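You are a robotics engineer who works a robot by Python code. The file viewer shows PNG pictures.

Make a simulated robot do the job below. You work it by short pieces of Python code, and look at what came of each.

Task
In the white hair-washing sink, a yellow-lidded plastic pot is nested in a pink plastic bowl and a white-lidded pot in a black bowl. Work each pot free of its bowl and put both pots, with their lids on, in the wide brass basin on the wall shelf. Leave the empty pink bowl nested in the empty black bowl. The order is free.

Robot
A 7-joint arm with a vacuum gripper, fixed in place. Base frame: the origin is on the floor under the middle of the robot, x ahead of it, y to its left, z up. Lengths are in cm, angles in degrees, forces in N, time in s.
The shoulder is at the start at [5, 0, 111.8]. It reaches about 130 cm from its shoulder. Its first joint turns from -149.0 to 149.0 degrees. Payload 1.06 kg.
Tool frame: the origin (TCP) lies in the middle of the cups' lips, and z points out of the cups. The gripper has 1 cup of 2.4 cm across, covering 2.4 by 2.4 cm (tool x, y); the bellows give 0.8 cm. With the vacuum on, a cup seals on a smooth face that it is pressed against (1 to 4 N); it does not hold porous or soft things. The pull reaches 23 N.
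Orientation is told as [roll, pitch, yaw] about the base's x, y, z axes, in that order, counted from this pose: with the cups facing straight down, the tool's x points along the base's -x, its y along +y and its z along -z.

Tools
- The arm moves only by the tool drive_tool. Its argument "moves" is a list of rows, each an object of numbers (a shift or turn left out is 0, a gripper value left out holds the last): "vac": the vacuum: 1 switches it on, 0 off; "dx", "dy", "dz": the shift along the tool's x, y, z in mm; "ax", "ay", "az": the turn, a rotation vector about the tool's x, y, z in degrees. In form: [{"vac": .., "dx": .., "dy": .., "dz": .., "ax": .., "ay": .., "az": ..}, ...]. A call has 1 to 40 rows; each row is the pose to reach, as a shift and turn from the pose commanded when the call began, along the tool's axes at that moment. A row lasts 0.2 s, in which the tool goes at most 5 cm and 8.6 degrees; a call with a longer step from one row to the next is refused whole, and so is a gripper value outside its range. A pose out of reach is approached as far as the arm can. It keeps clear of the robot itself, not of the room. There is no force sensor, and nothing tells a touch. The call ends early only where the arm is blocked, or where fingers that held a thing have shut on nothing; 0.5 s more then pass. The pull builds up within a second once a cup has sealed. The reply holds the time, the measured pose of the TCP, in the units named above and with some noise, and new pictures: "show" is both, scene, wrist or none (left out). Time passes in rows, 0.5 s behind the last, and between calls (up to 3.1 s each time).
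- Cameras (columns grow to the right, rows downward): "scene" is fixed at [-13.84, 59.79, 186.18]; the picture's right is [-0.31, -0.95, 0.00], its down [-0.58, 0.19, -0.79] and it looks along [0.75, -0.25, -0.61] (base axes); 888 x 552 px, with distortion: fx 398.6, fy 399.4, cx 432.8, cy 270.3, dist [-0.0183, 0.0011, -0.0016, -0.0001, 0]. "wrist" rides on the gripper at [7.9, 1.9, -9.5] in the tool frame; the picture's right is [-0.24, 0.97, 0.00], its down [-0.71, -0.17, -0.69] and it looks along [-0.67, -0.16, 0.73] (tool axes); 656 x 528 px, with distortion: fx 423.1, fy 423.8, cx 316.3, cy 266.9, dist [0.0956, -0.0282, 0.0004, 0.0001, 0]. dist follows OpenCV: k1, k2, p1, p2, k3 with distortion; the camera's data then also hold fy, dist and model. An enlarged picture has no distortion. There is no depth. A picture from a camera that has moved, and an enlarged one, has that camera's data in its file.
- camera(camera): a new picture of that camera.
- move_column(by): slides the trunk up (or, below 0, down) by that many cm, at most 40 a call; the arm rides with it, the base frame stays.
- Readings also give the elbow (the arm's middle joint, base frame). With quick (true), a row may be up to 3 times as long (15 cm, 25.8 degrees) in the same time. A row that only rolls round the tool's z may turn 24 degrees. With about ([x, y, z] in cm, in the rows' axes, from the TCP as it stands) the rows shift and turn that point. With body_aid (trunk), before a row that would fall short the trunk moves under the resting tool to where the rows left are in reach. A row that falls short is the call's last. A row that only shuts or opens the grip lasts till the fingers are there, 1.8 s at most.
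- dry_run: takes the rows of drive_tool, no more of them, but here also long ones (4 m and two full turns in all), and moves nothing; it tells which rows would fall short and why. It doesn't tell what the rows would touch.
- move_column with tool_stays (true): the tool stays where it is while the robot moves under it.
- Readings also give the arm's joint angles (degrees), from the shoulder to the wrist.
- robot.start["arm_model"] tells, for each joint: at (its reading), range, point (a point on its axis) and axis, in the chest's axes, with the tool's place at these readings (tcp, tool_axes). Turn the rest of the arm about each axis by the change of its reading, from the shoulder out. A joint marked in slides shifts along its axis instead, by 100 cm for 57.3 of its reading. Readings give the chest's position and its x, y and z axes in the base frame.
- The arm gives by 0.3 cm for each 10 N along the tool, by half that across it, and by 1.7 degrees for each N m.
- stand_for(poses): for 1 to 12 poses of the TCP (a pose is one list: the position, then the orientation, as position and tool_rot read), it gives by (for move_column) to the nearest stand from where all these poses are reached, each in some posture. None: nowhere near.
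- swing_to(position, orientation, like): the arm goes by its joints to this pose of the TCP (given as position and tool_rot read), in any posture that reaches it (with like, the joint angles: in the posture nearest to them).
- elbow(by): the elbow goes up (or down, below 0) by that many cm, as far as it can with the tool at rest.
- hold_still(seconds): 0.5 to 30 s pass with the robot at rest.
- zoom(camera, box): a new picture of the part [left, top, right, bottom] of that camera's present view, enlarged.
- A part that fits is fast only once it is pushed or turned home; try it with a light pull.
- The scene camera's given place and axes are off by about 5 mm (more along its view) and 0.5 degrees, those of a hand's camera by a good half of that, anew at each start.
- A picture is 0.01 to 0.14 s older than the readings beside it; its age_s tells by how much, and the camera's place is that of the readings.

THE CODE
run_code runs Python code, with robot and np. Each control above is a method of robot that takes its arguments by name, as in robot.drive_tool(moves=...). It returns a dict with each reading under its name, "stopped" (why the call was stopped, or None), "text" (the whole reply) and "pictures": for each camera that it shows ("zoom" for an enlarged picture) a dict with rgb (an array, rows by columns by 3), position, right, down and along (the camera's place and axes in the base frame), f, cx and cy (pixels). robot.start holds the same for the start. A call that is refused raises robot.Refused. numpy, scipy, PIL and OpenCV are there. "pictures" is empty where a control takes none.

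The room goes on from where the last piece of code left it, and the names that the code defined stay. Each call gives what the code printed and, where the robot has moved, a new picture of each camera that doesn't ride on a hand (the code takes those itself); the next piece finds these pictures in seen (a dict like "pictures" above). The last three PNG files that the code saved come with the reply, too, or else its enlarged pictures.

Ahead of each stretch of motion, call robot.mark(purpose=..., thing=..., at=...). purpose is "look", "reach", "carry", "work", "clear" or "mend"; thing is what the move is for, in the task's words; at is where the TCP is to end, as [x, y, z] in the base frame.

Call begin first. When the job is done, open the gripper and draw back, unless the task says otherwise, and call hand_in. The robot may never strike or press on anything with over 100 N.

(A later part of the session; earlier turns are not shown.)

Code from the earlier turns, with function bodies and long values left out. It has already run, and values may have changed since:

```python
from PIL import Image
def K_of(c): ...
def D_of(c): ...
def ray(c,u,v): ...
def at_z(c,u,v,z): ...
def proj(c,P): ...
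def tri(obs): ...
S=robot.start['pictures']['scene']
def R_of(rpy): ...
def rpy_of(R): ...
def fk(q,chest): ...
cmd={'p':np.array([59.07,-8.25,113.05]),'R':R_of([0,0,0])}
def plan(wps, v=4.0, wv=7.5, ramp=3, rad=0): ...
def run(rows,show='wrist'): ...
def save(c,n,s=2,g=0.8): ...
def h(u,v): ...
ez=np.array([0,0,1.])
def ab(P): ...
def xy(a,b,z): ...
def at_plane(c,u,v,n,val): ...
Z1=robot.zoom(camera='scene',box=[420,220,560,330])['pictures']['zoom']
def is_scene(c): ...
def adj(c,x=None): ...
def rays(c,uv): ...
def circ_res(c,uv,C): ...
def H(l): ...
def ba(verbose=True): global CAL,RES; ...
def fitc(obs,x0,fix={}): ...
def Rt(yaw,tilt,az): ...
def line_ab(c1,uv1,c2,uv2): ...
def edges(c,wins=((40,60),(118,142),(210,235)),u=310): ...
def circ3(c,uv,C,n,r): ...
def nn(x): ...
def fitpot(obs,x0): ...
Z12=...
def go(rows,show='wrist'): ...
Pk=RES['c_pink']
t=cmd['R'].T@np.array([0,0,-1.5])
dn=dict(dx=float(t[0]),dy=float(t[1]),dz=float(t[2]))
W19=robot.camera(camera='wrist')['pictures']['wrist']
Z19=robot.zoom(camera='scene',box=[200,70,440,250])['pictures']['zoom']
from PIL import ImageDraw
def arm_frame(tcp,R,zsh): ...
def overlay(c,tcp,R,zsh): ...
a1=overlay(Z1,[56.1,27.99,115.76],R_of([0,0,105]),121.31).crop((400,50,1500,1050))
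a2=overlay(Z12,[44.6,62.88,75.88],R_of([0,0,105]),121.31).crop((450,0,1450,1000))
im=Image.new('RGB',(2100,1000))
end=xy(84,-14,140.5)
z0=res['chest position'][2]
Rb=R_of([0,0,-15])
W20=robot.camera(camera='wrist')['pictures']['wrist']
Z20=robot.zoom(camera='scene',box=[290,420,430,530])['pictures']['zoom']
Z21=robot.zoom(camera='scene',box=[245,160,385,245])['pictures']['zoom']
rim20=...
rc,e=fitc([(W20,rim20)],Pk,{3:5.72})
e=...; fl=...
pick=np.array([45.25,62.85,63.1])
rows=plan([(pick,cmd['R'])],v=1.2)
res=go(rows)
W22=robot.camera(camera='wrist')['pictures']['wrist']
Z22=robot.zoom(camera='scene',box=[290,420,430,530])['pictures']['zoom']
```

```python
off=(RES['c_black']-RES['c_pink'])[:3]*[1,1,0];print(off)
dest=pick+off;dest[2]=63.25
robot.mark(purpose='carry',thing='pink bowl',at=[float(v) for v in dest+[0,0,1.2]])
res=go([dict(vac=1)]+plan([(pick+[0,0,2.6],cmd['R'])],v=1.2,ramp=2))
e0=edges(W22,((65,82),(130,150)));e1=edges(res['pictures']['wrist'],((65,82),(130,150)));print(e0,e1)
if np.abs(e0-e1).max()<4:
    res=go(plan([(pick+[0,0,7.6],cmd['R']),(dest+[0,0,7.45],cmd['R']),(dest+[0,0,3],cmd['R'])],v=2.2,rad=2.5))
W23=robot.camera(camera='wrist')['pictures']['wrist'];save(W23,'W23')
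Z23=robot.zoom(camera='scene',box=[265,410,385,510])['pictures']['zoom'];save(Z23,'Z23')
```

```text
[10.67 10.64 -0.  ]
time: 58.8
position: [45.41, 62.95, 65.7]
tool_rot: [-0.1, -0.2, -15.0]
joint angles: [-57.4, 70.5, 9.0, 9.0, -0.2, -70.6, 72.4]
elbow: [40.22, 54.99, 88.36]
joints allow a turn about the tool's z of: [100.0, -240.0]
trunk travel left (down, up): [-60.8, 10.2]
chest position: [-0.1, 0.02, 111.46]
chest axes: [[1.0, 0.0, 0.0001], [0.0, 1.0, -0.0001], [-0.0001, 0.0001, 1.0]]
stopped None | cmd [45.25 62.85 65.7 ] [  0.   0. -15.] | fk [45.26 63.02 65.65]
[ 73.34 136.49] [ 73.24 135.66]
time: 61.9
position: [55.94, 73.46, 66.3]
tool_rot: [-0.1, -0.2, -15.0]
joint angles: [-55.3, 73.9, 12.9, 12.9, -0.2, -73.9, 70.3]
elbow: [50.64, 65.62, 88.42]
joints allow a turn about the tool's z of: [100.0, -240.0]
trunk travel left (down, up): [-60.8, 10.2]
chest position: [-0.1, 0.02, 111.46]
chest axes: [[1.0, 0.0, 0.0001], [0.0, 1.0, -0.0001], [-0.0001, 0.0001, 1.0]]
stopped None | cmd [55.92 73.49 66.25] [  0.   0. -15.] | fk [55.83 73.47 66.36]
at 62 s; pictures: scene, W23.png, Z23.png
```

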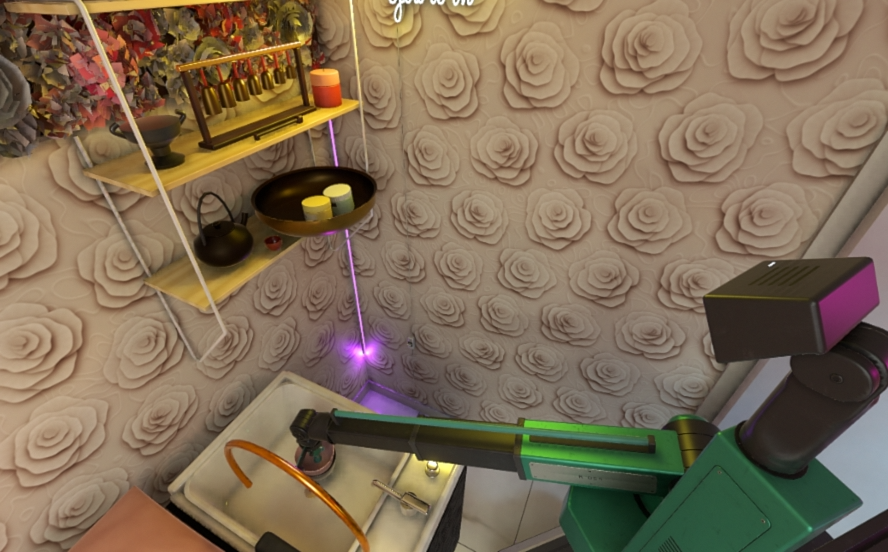

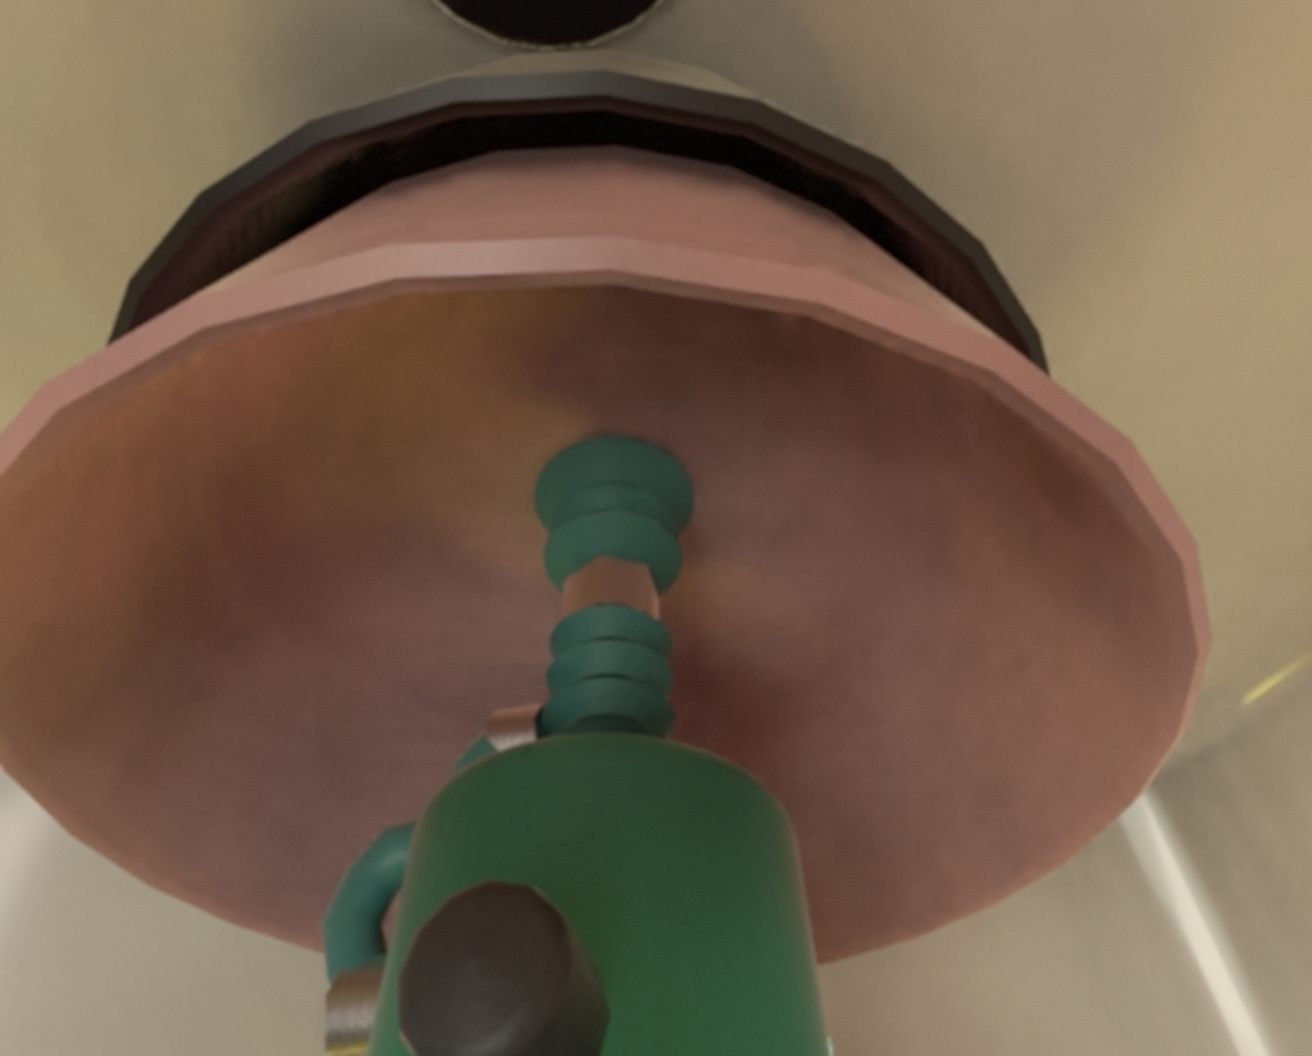

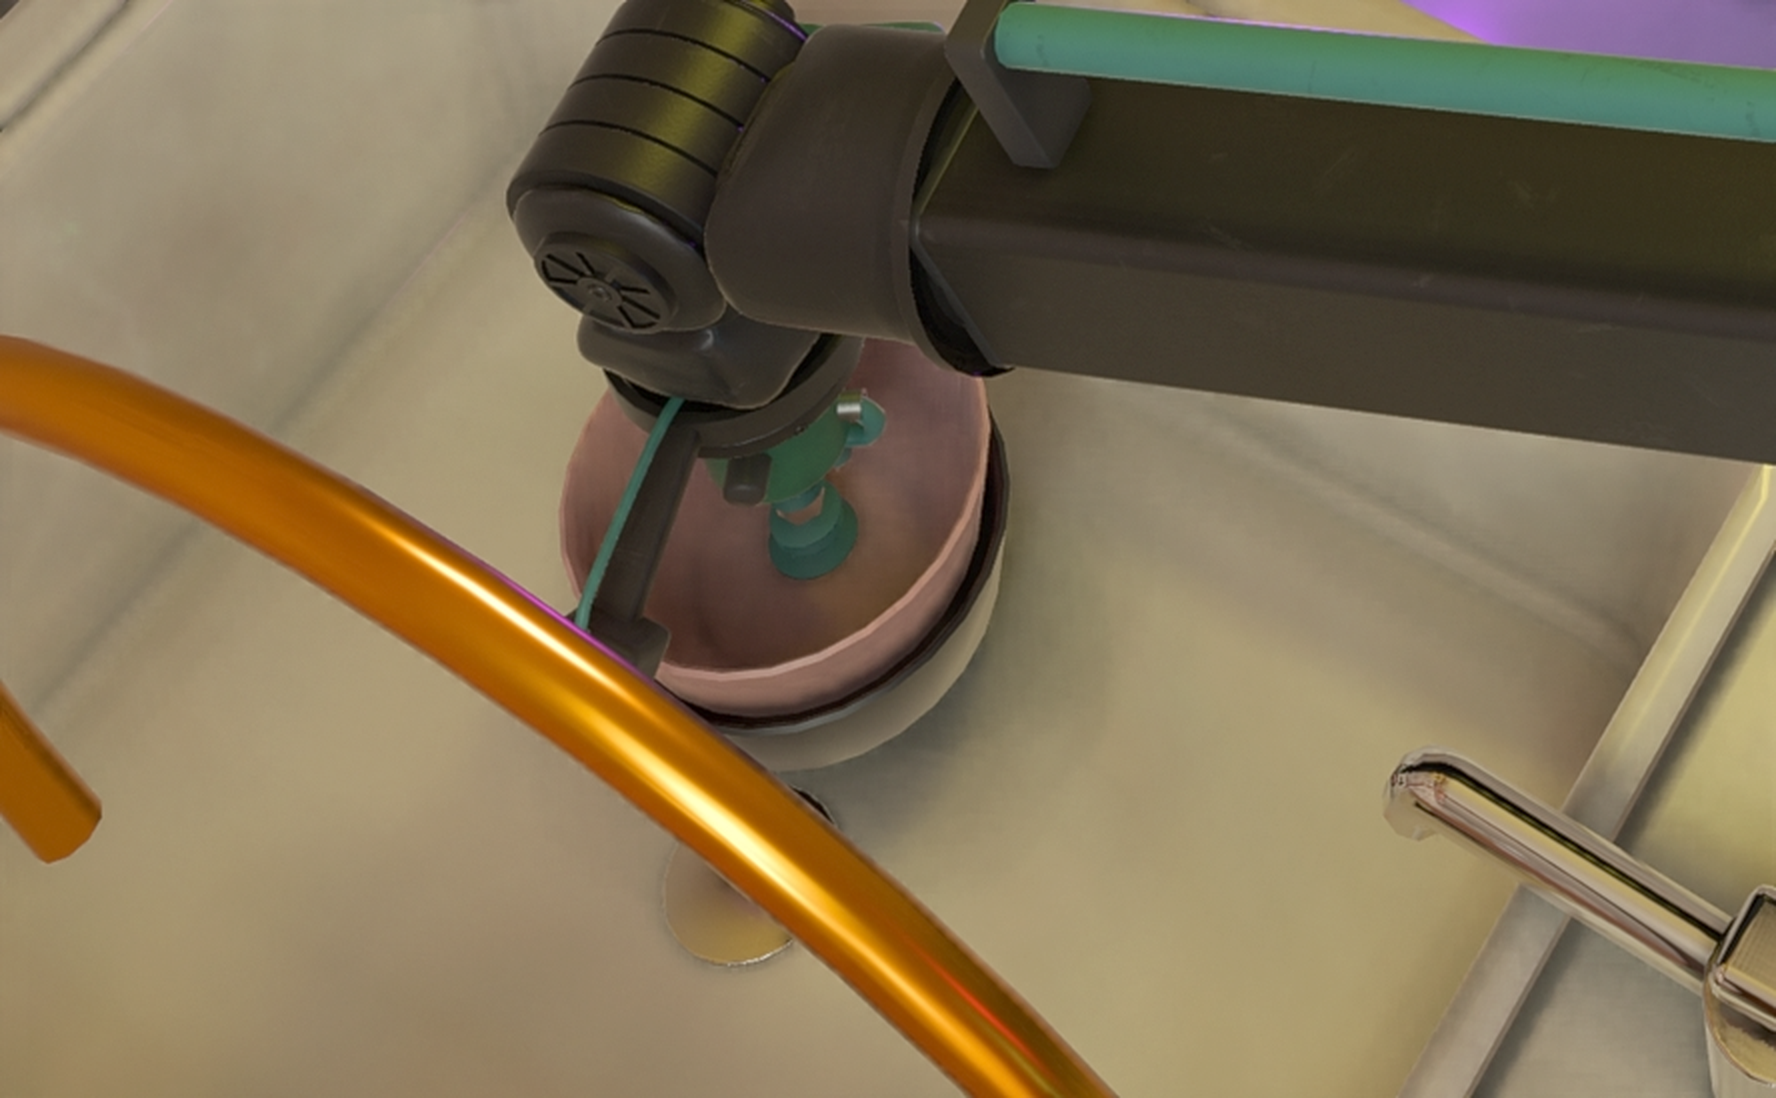

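```python
def load(res):
    A=np.array(res['chest axes']);return (A[0,2]+A[1,2])*1e4
for step in (1.5,.4,.35,.3):
    res=go(plan([(cmd['p']-[0,0,step],cmd['R'])],v=.7,ramp=2))
    print('load',load(res),edges(res['pictures']['wrist'],((65,82),(130,150),(210,235))))
    if load(res)>1.5 or res['position'][2]-cmd['p'][2]>.3:break
W24=robot.camera(camera='wrist')['pictures']['wrist'];save(W24,'W24')
Z24=robot.zoom(camera='scene',box=[265,410,385,510])['pictures']['zoom'];save(Z24,'Z24')
```

```text
time: 62.9
position: [55.97, 73.5, 64.66]
tool_rot: [-0.1, -0.2, -15.0]
joint angles: [-55.3, 73.0, 13.0, 13.0, -0.2, -73.0, 70.3]
elbow: [50.45, 65.74, 86.92]
joints allow a turn about the tool's z of: [100.0, -240.0]
trunk travel left (down, up): [-60.8, 10.2]
chest position: [-0.1, 0.02, 111.46]
chest axes: [[1.0, 0.0, 0.0], [0.0, 1.0, -0.0001], [0.0, 0.0001, 1.0]]
stopped None | cmd [55.92 73.49 64.75] [  0.   0. -15.] | fk [55.78 73.4  64.86]
load -1.0 [ 71.3  135.28 217.28]
time: 63.5
position: [55.97, 73.51, 64.61]
tool_rot: [0.0, -0.2, -14.9]
joint angles: [-55.3, 72.9, 13.1, 13.1, -0.2, -72.9, 70.3]
elbow: [50.36, 65.46, 86.98]
joints allow a turn about the tool's z of: [100.0, -240.0]
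trunk travel left (down, up): [-60.8, 10.2]
chest position: [-0.14, -0.02, 111.47]
chest axes: [[1.0, 0.0002, 0.0005], [-0.0002, 1.0, 0.0003], [-0.0005, -0.0003, 1.0]]
stopped None | cmd [55.92 73.49 64.35] [  0.   0. -15.] | fk [55.9  73.59 64.61]
load 7.999999999999999 [ 73.02 136.61 217.69]
at 64 s; pictures: scene, W24.png, Z24.png
```

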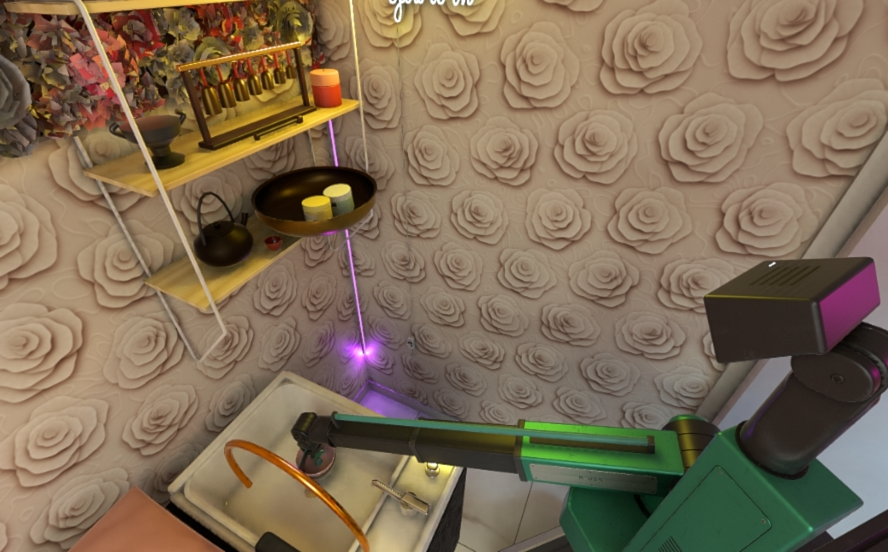

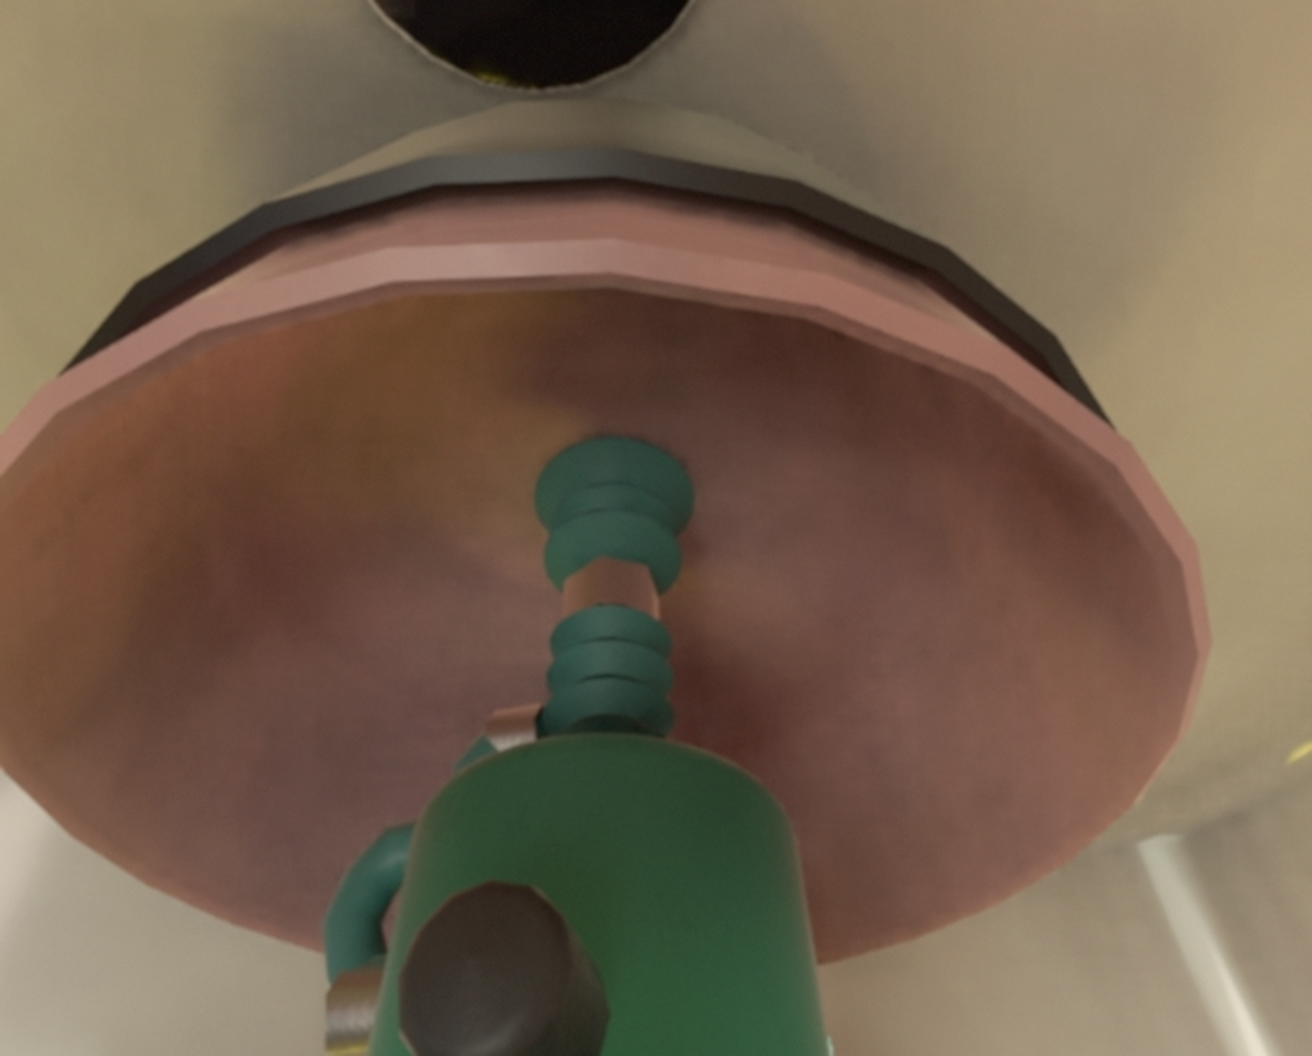

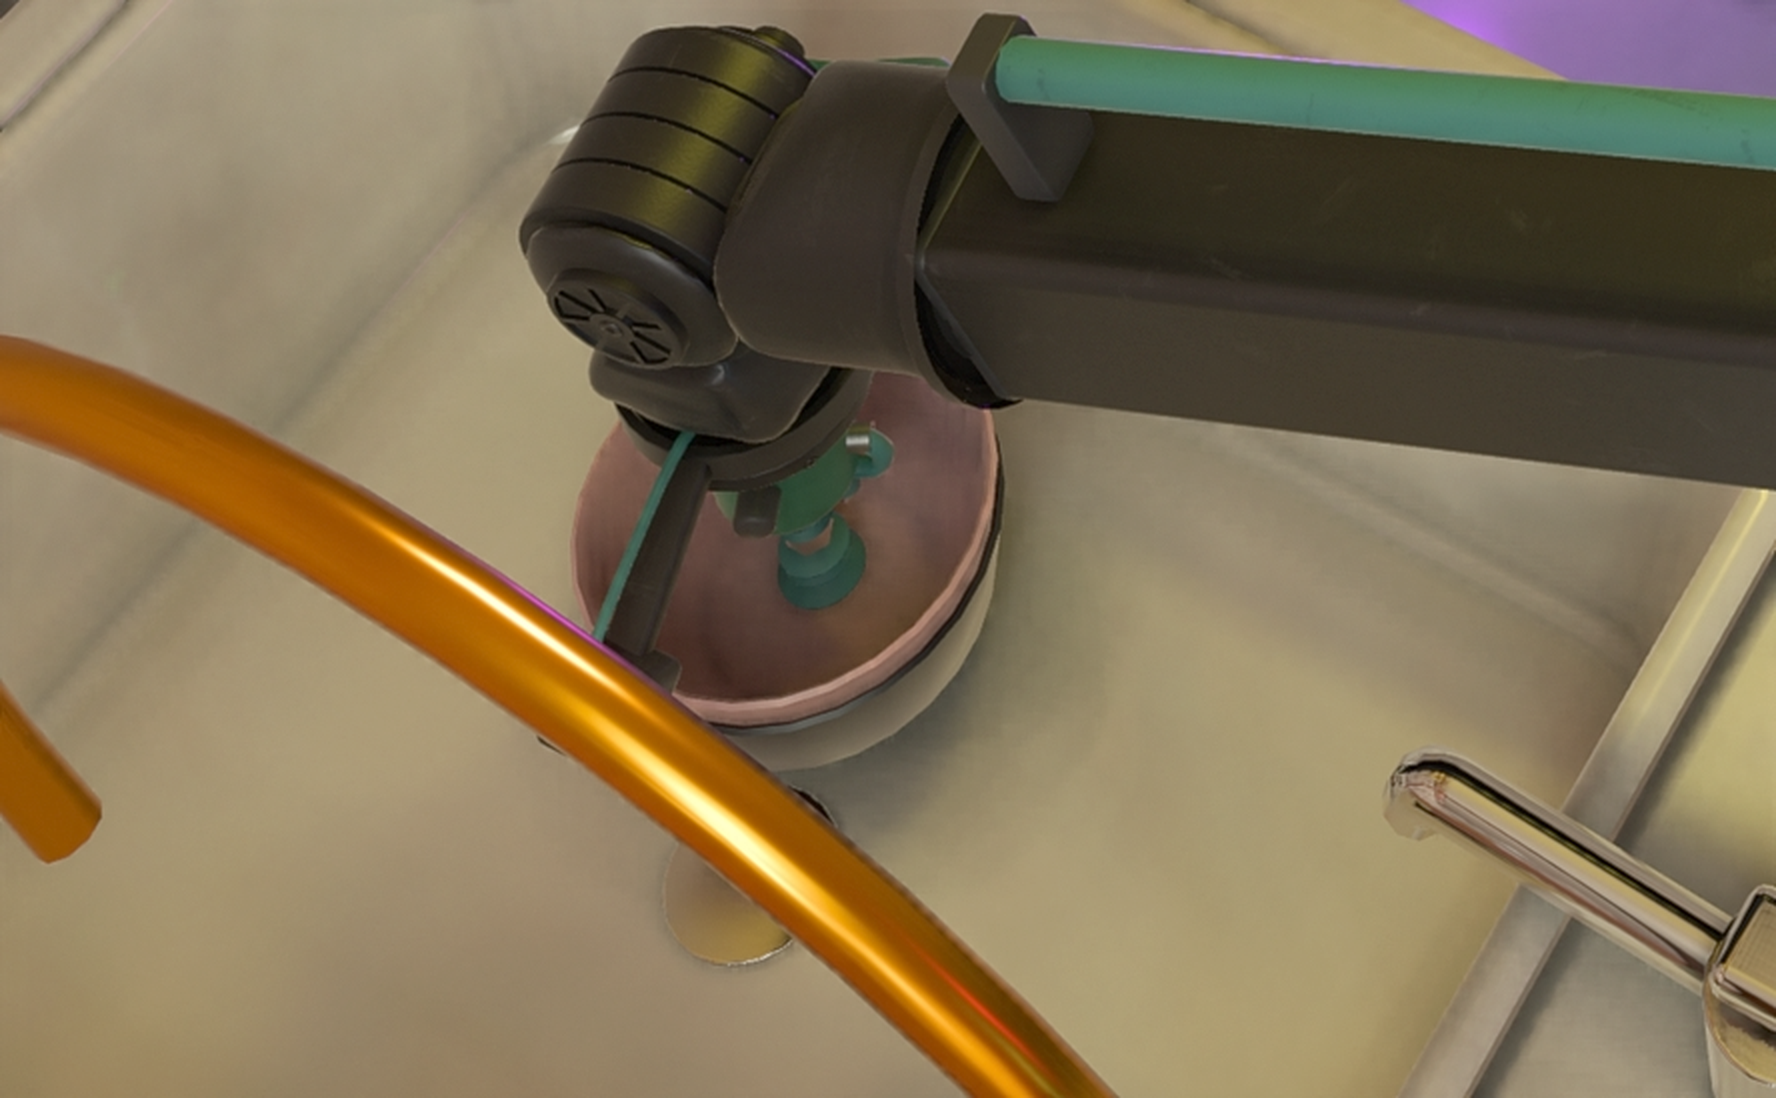

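```python
end=xy(86,3,94)
robot.mark(purpose='clear',thing='pink bowl',at=[float(v) for v in end])
res=go([dict(vac=0),dict(vac=0),dict(vac=0)]+plan([(cmd['p']+[0,0,15],cmd['R']),(end,cmd['R'])],v=3.5,rad=6,ramp=5))
ZE1=robot.zoom(camera='scene',box=[270,410,420,530])['pictures']['zoom'];save(ZE1,'ZE1')
ZE2=robot.zoom(camera='scene',box=[180,130,400,290])['pictures']['zoom'];save(ZE2,'ZE2',s=1.5)
SE=robot.camera(camera='scene')['pictures']['scene']
Image.fromarray(np.clip(128+2*(SE['rgb'].astype(int)-S['rgb']),0,255).astype(np.uint8)).save('diff.png')
```

```text
time: 67.7
position: [58.83, 63.04, 93.97]
tool_rot: [0.0, -0.2, -14.9]
joint angles: [-49.5, 91.3, 10.0, 10.0, -0.2, -91.2, 64.4]
elbow: [52.4, 55.44, 113.25]
joints allow a turn about the tool's z of: [100.0, -230.0]
trunk travel left (down, up): [-60.8, 10.2]
chest position: [-0.1, 0.02, 111.46]
chest axes: [[1.0, 0.0, 0.0001], [0.0, 1.0, -0.0001], [-0.0001, 0.0001, 1.0]]
stopped None | cmd [58.69 62.93 94.  ] [  0.   0. -15.] | fk [58.8  63.03 94.04]
at 68 s; pictures: scene, ZE1.png, ZE2.png, diff.png
```

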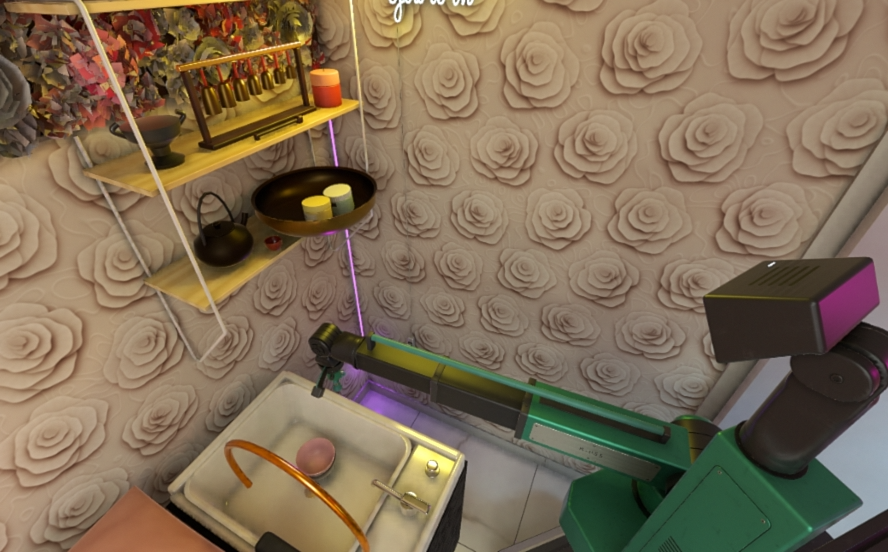

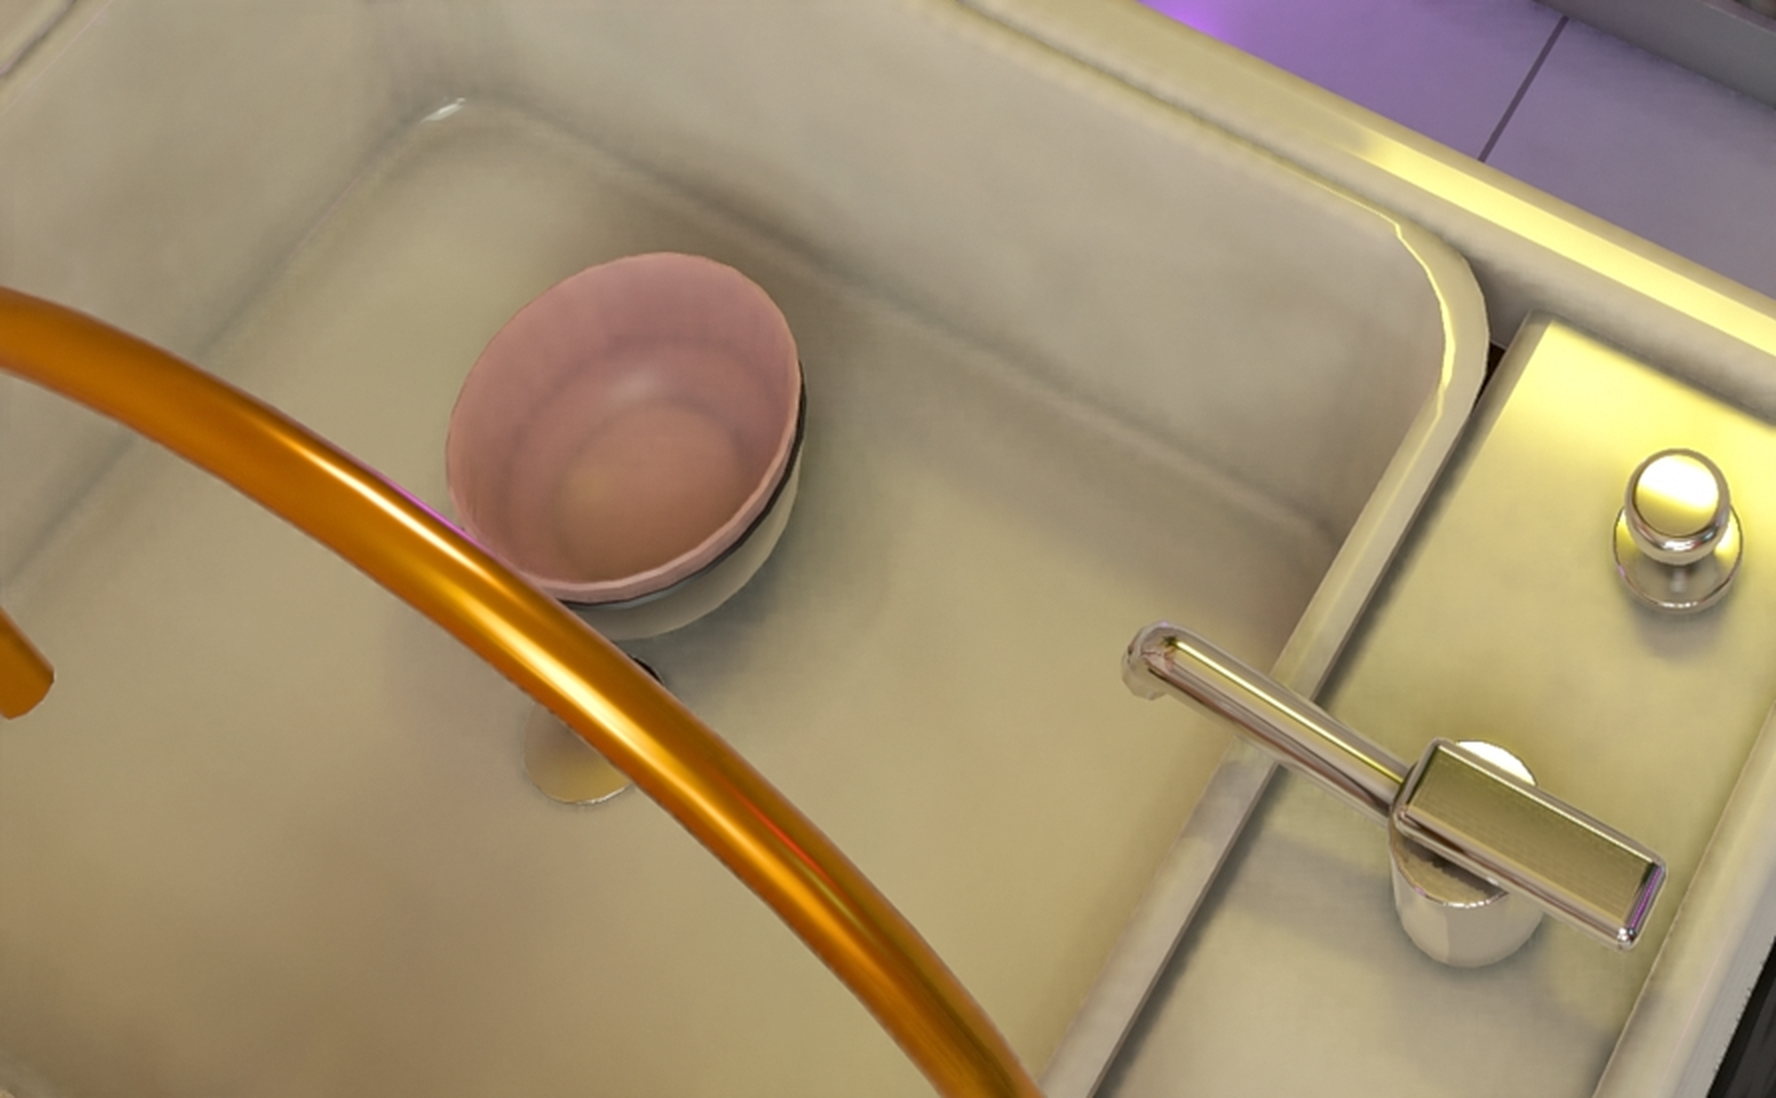

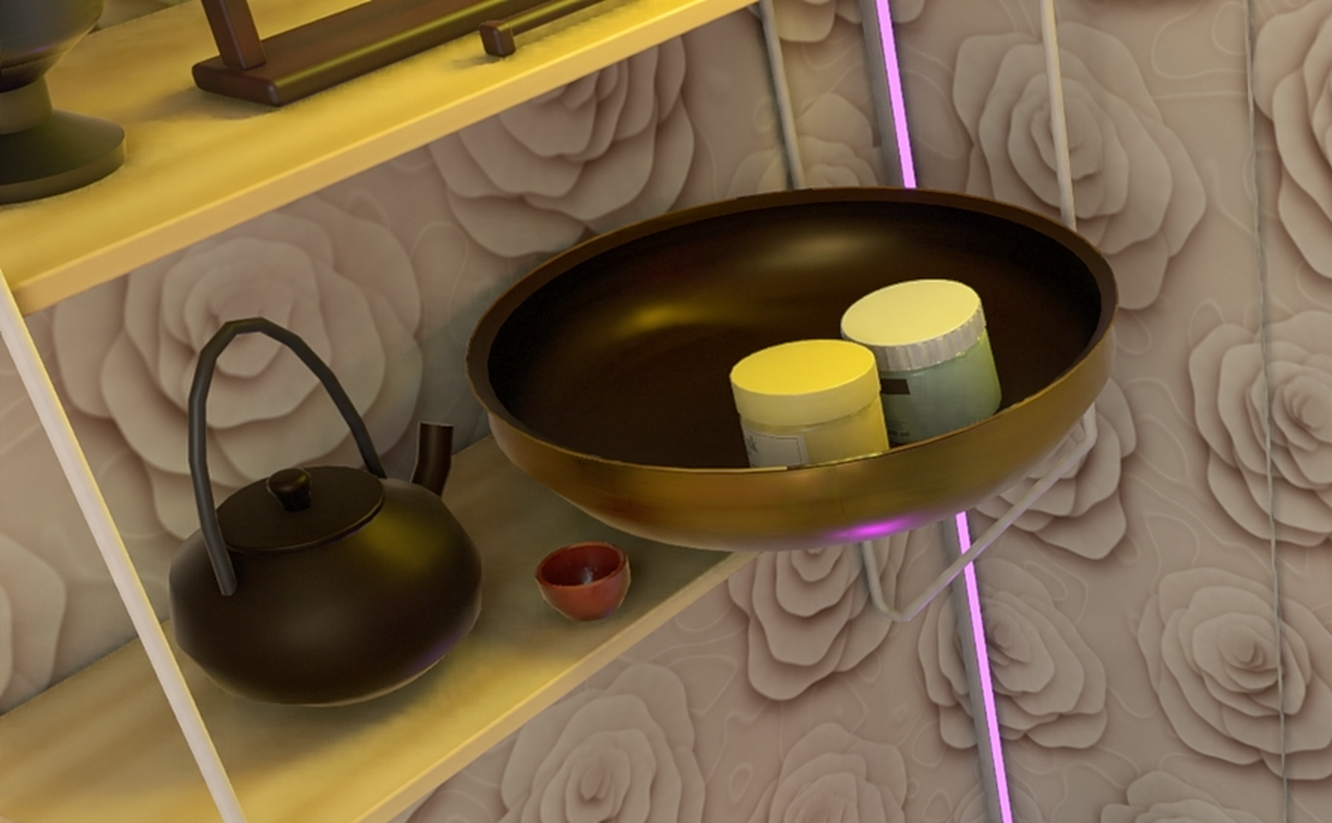

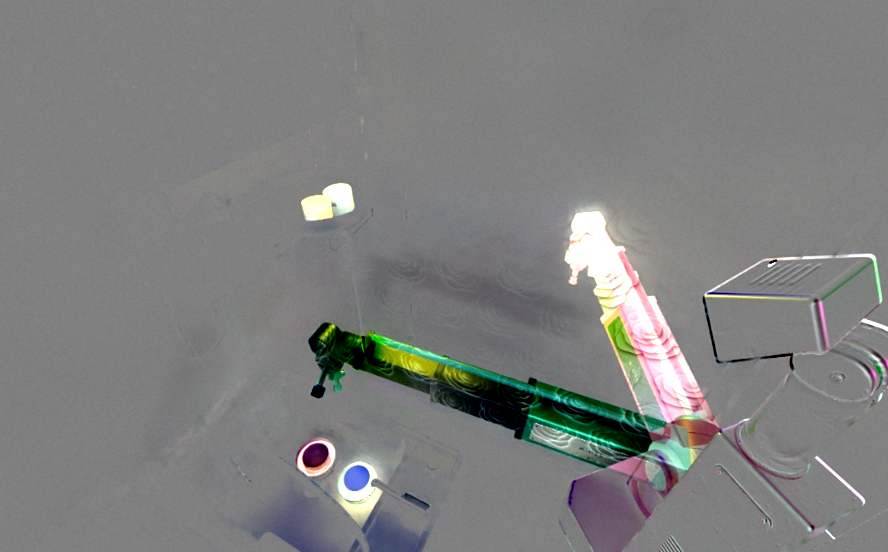

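Request:
hand_in()

```text
Handed in.
```

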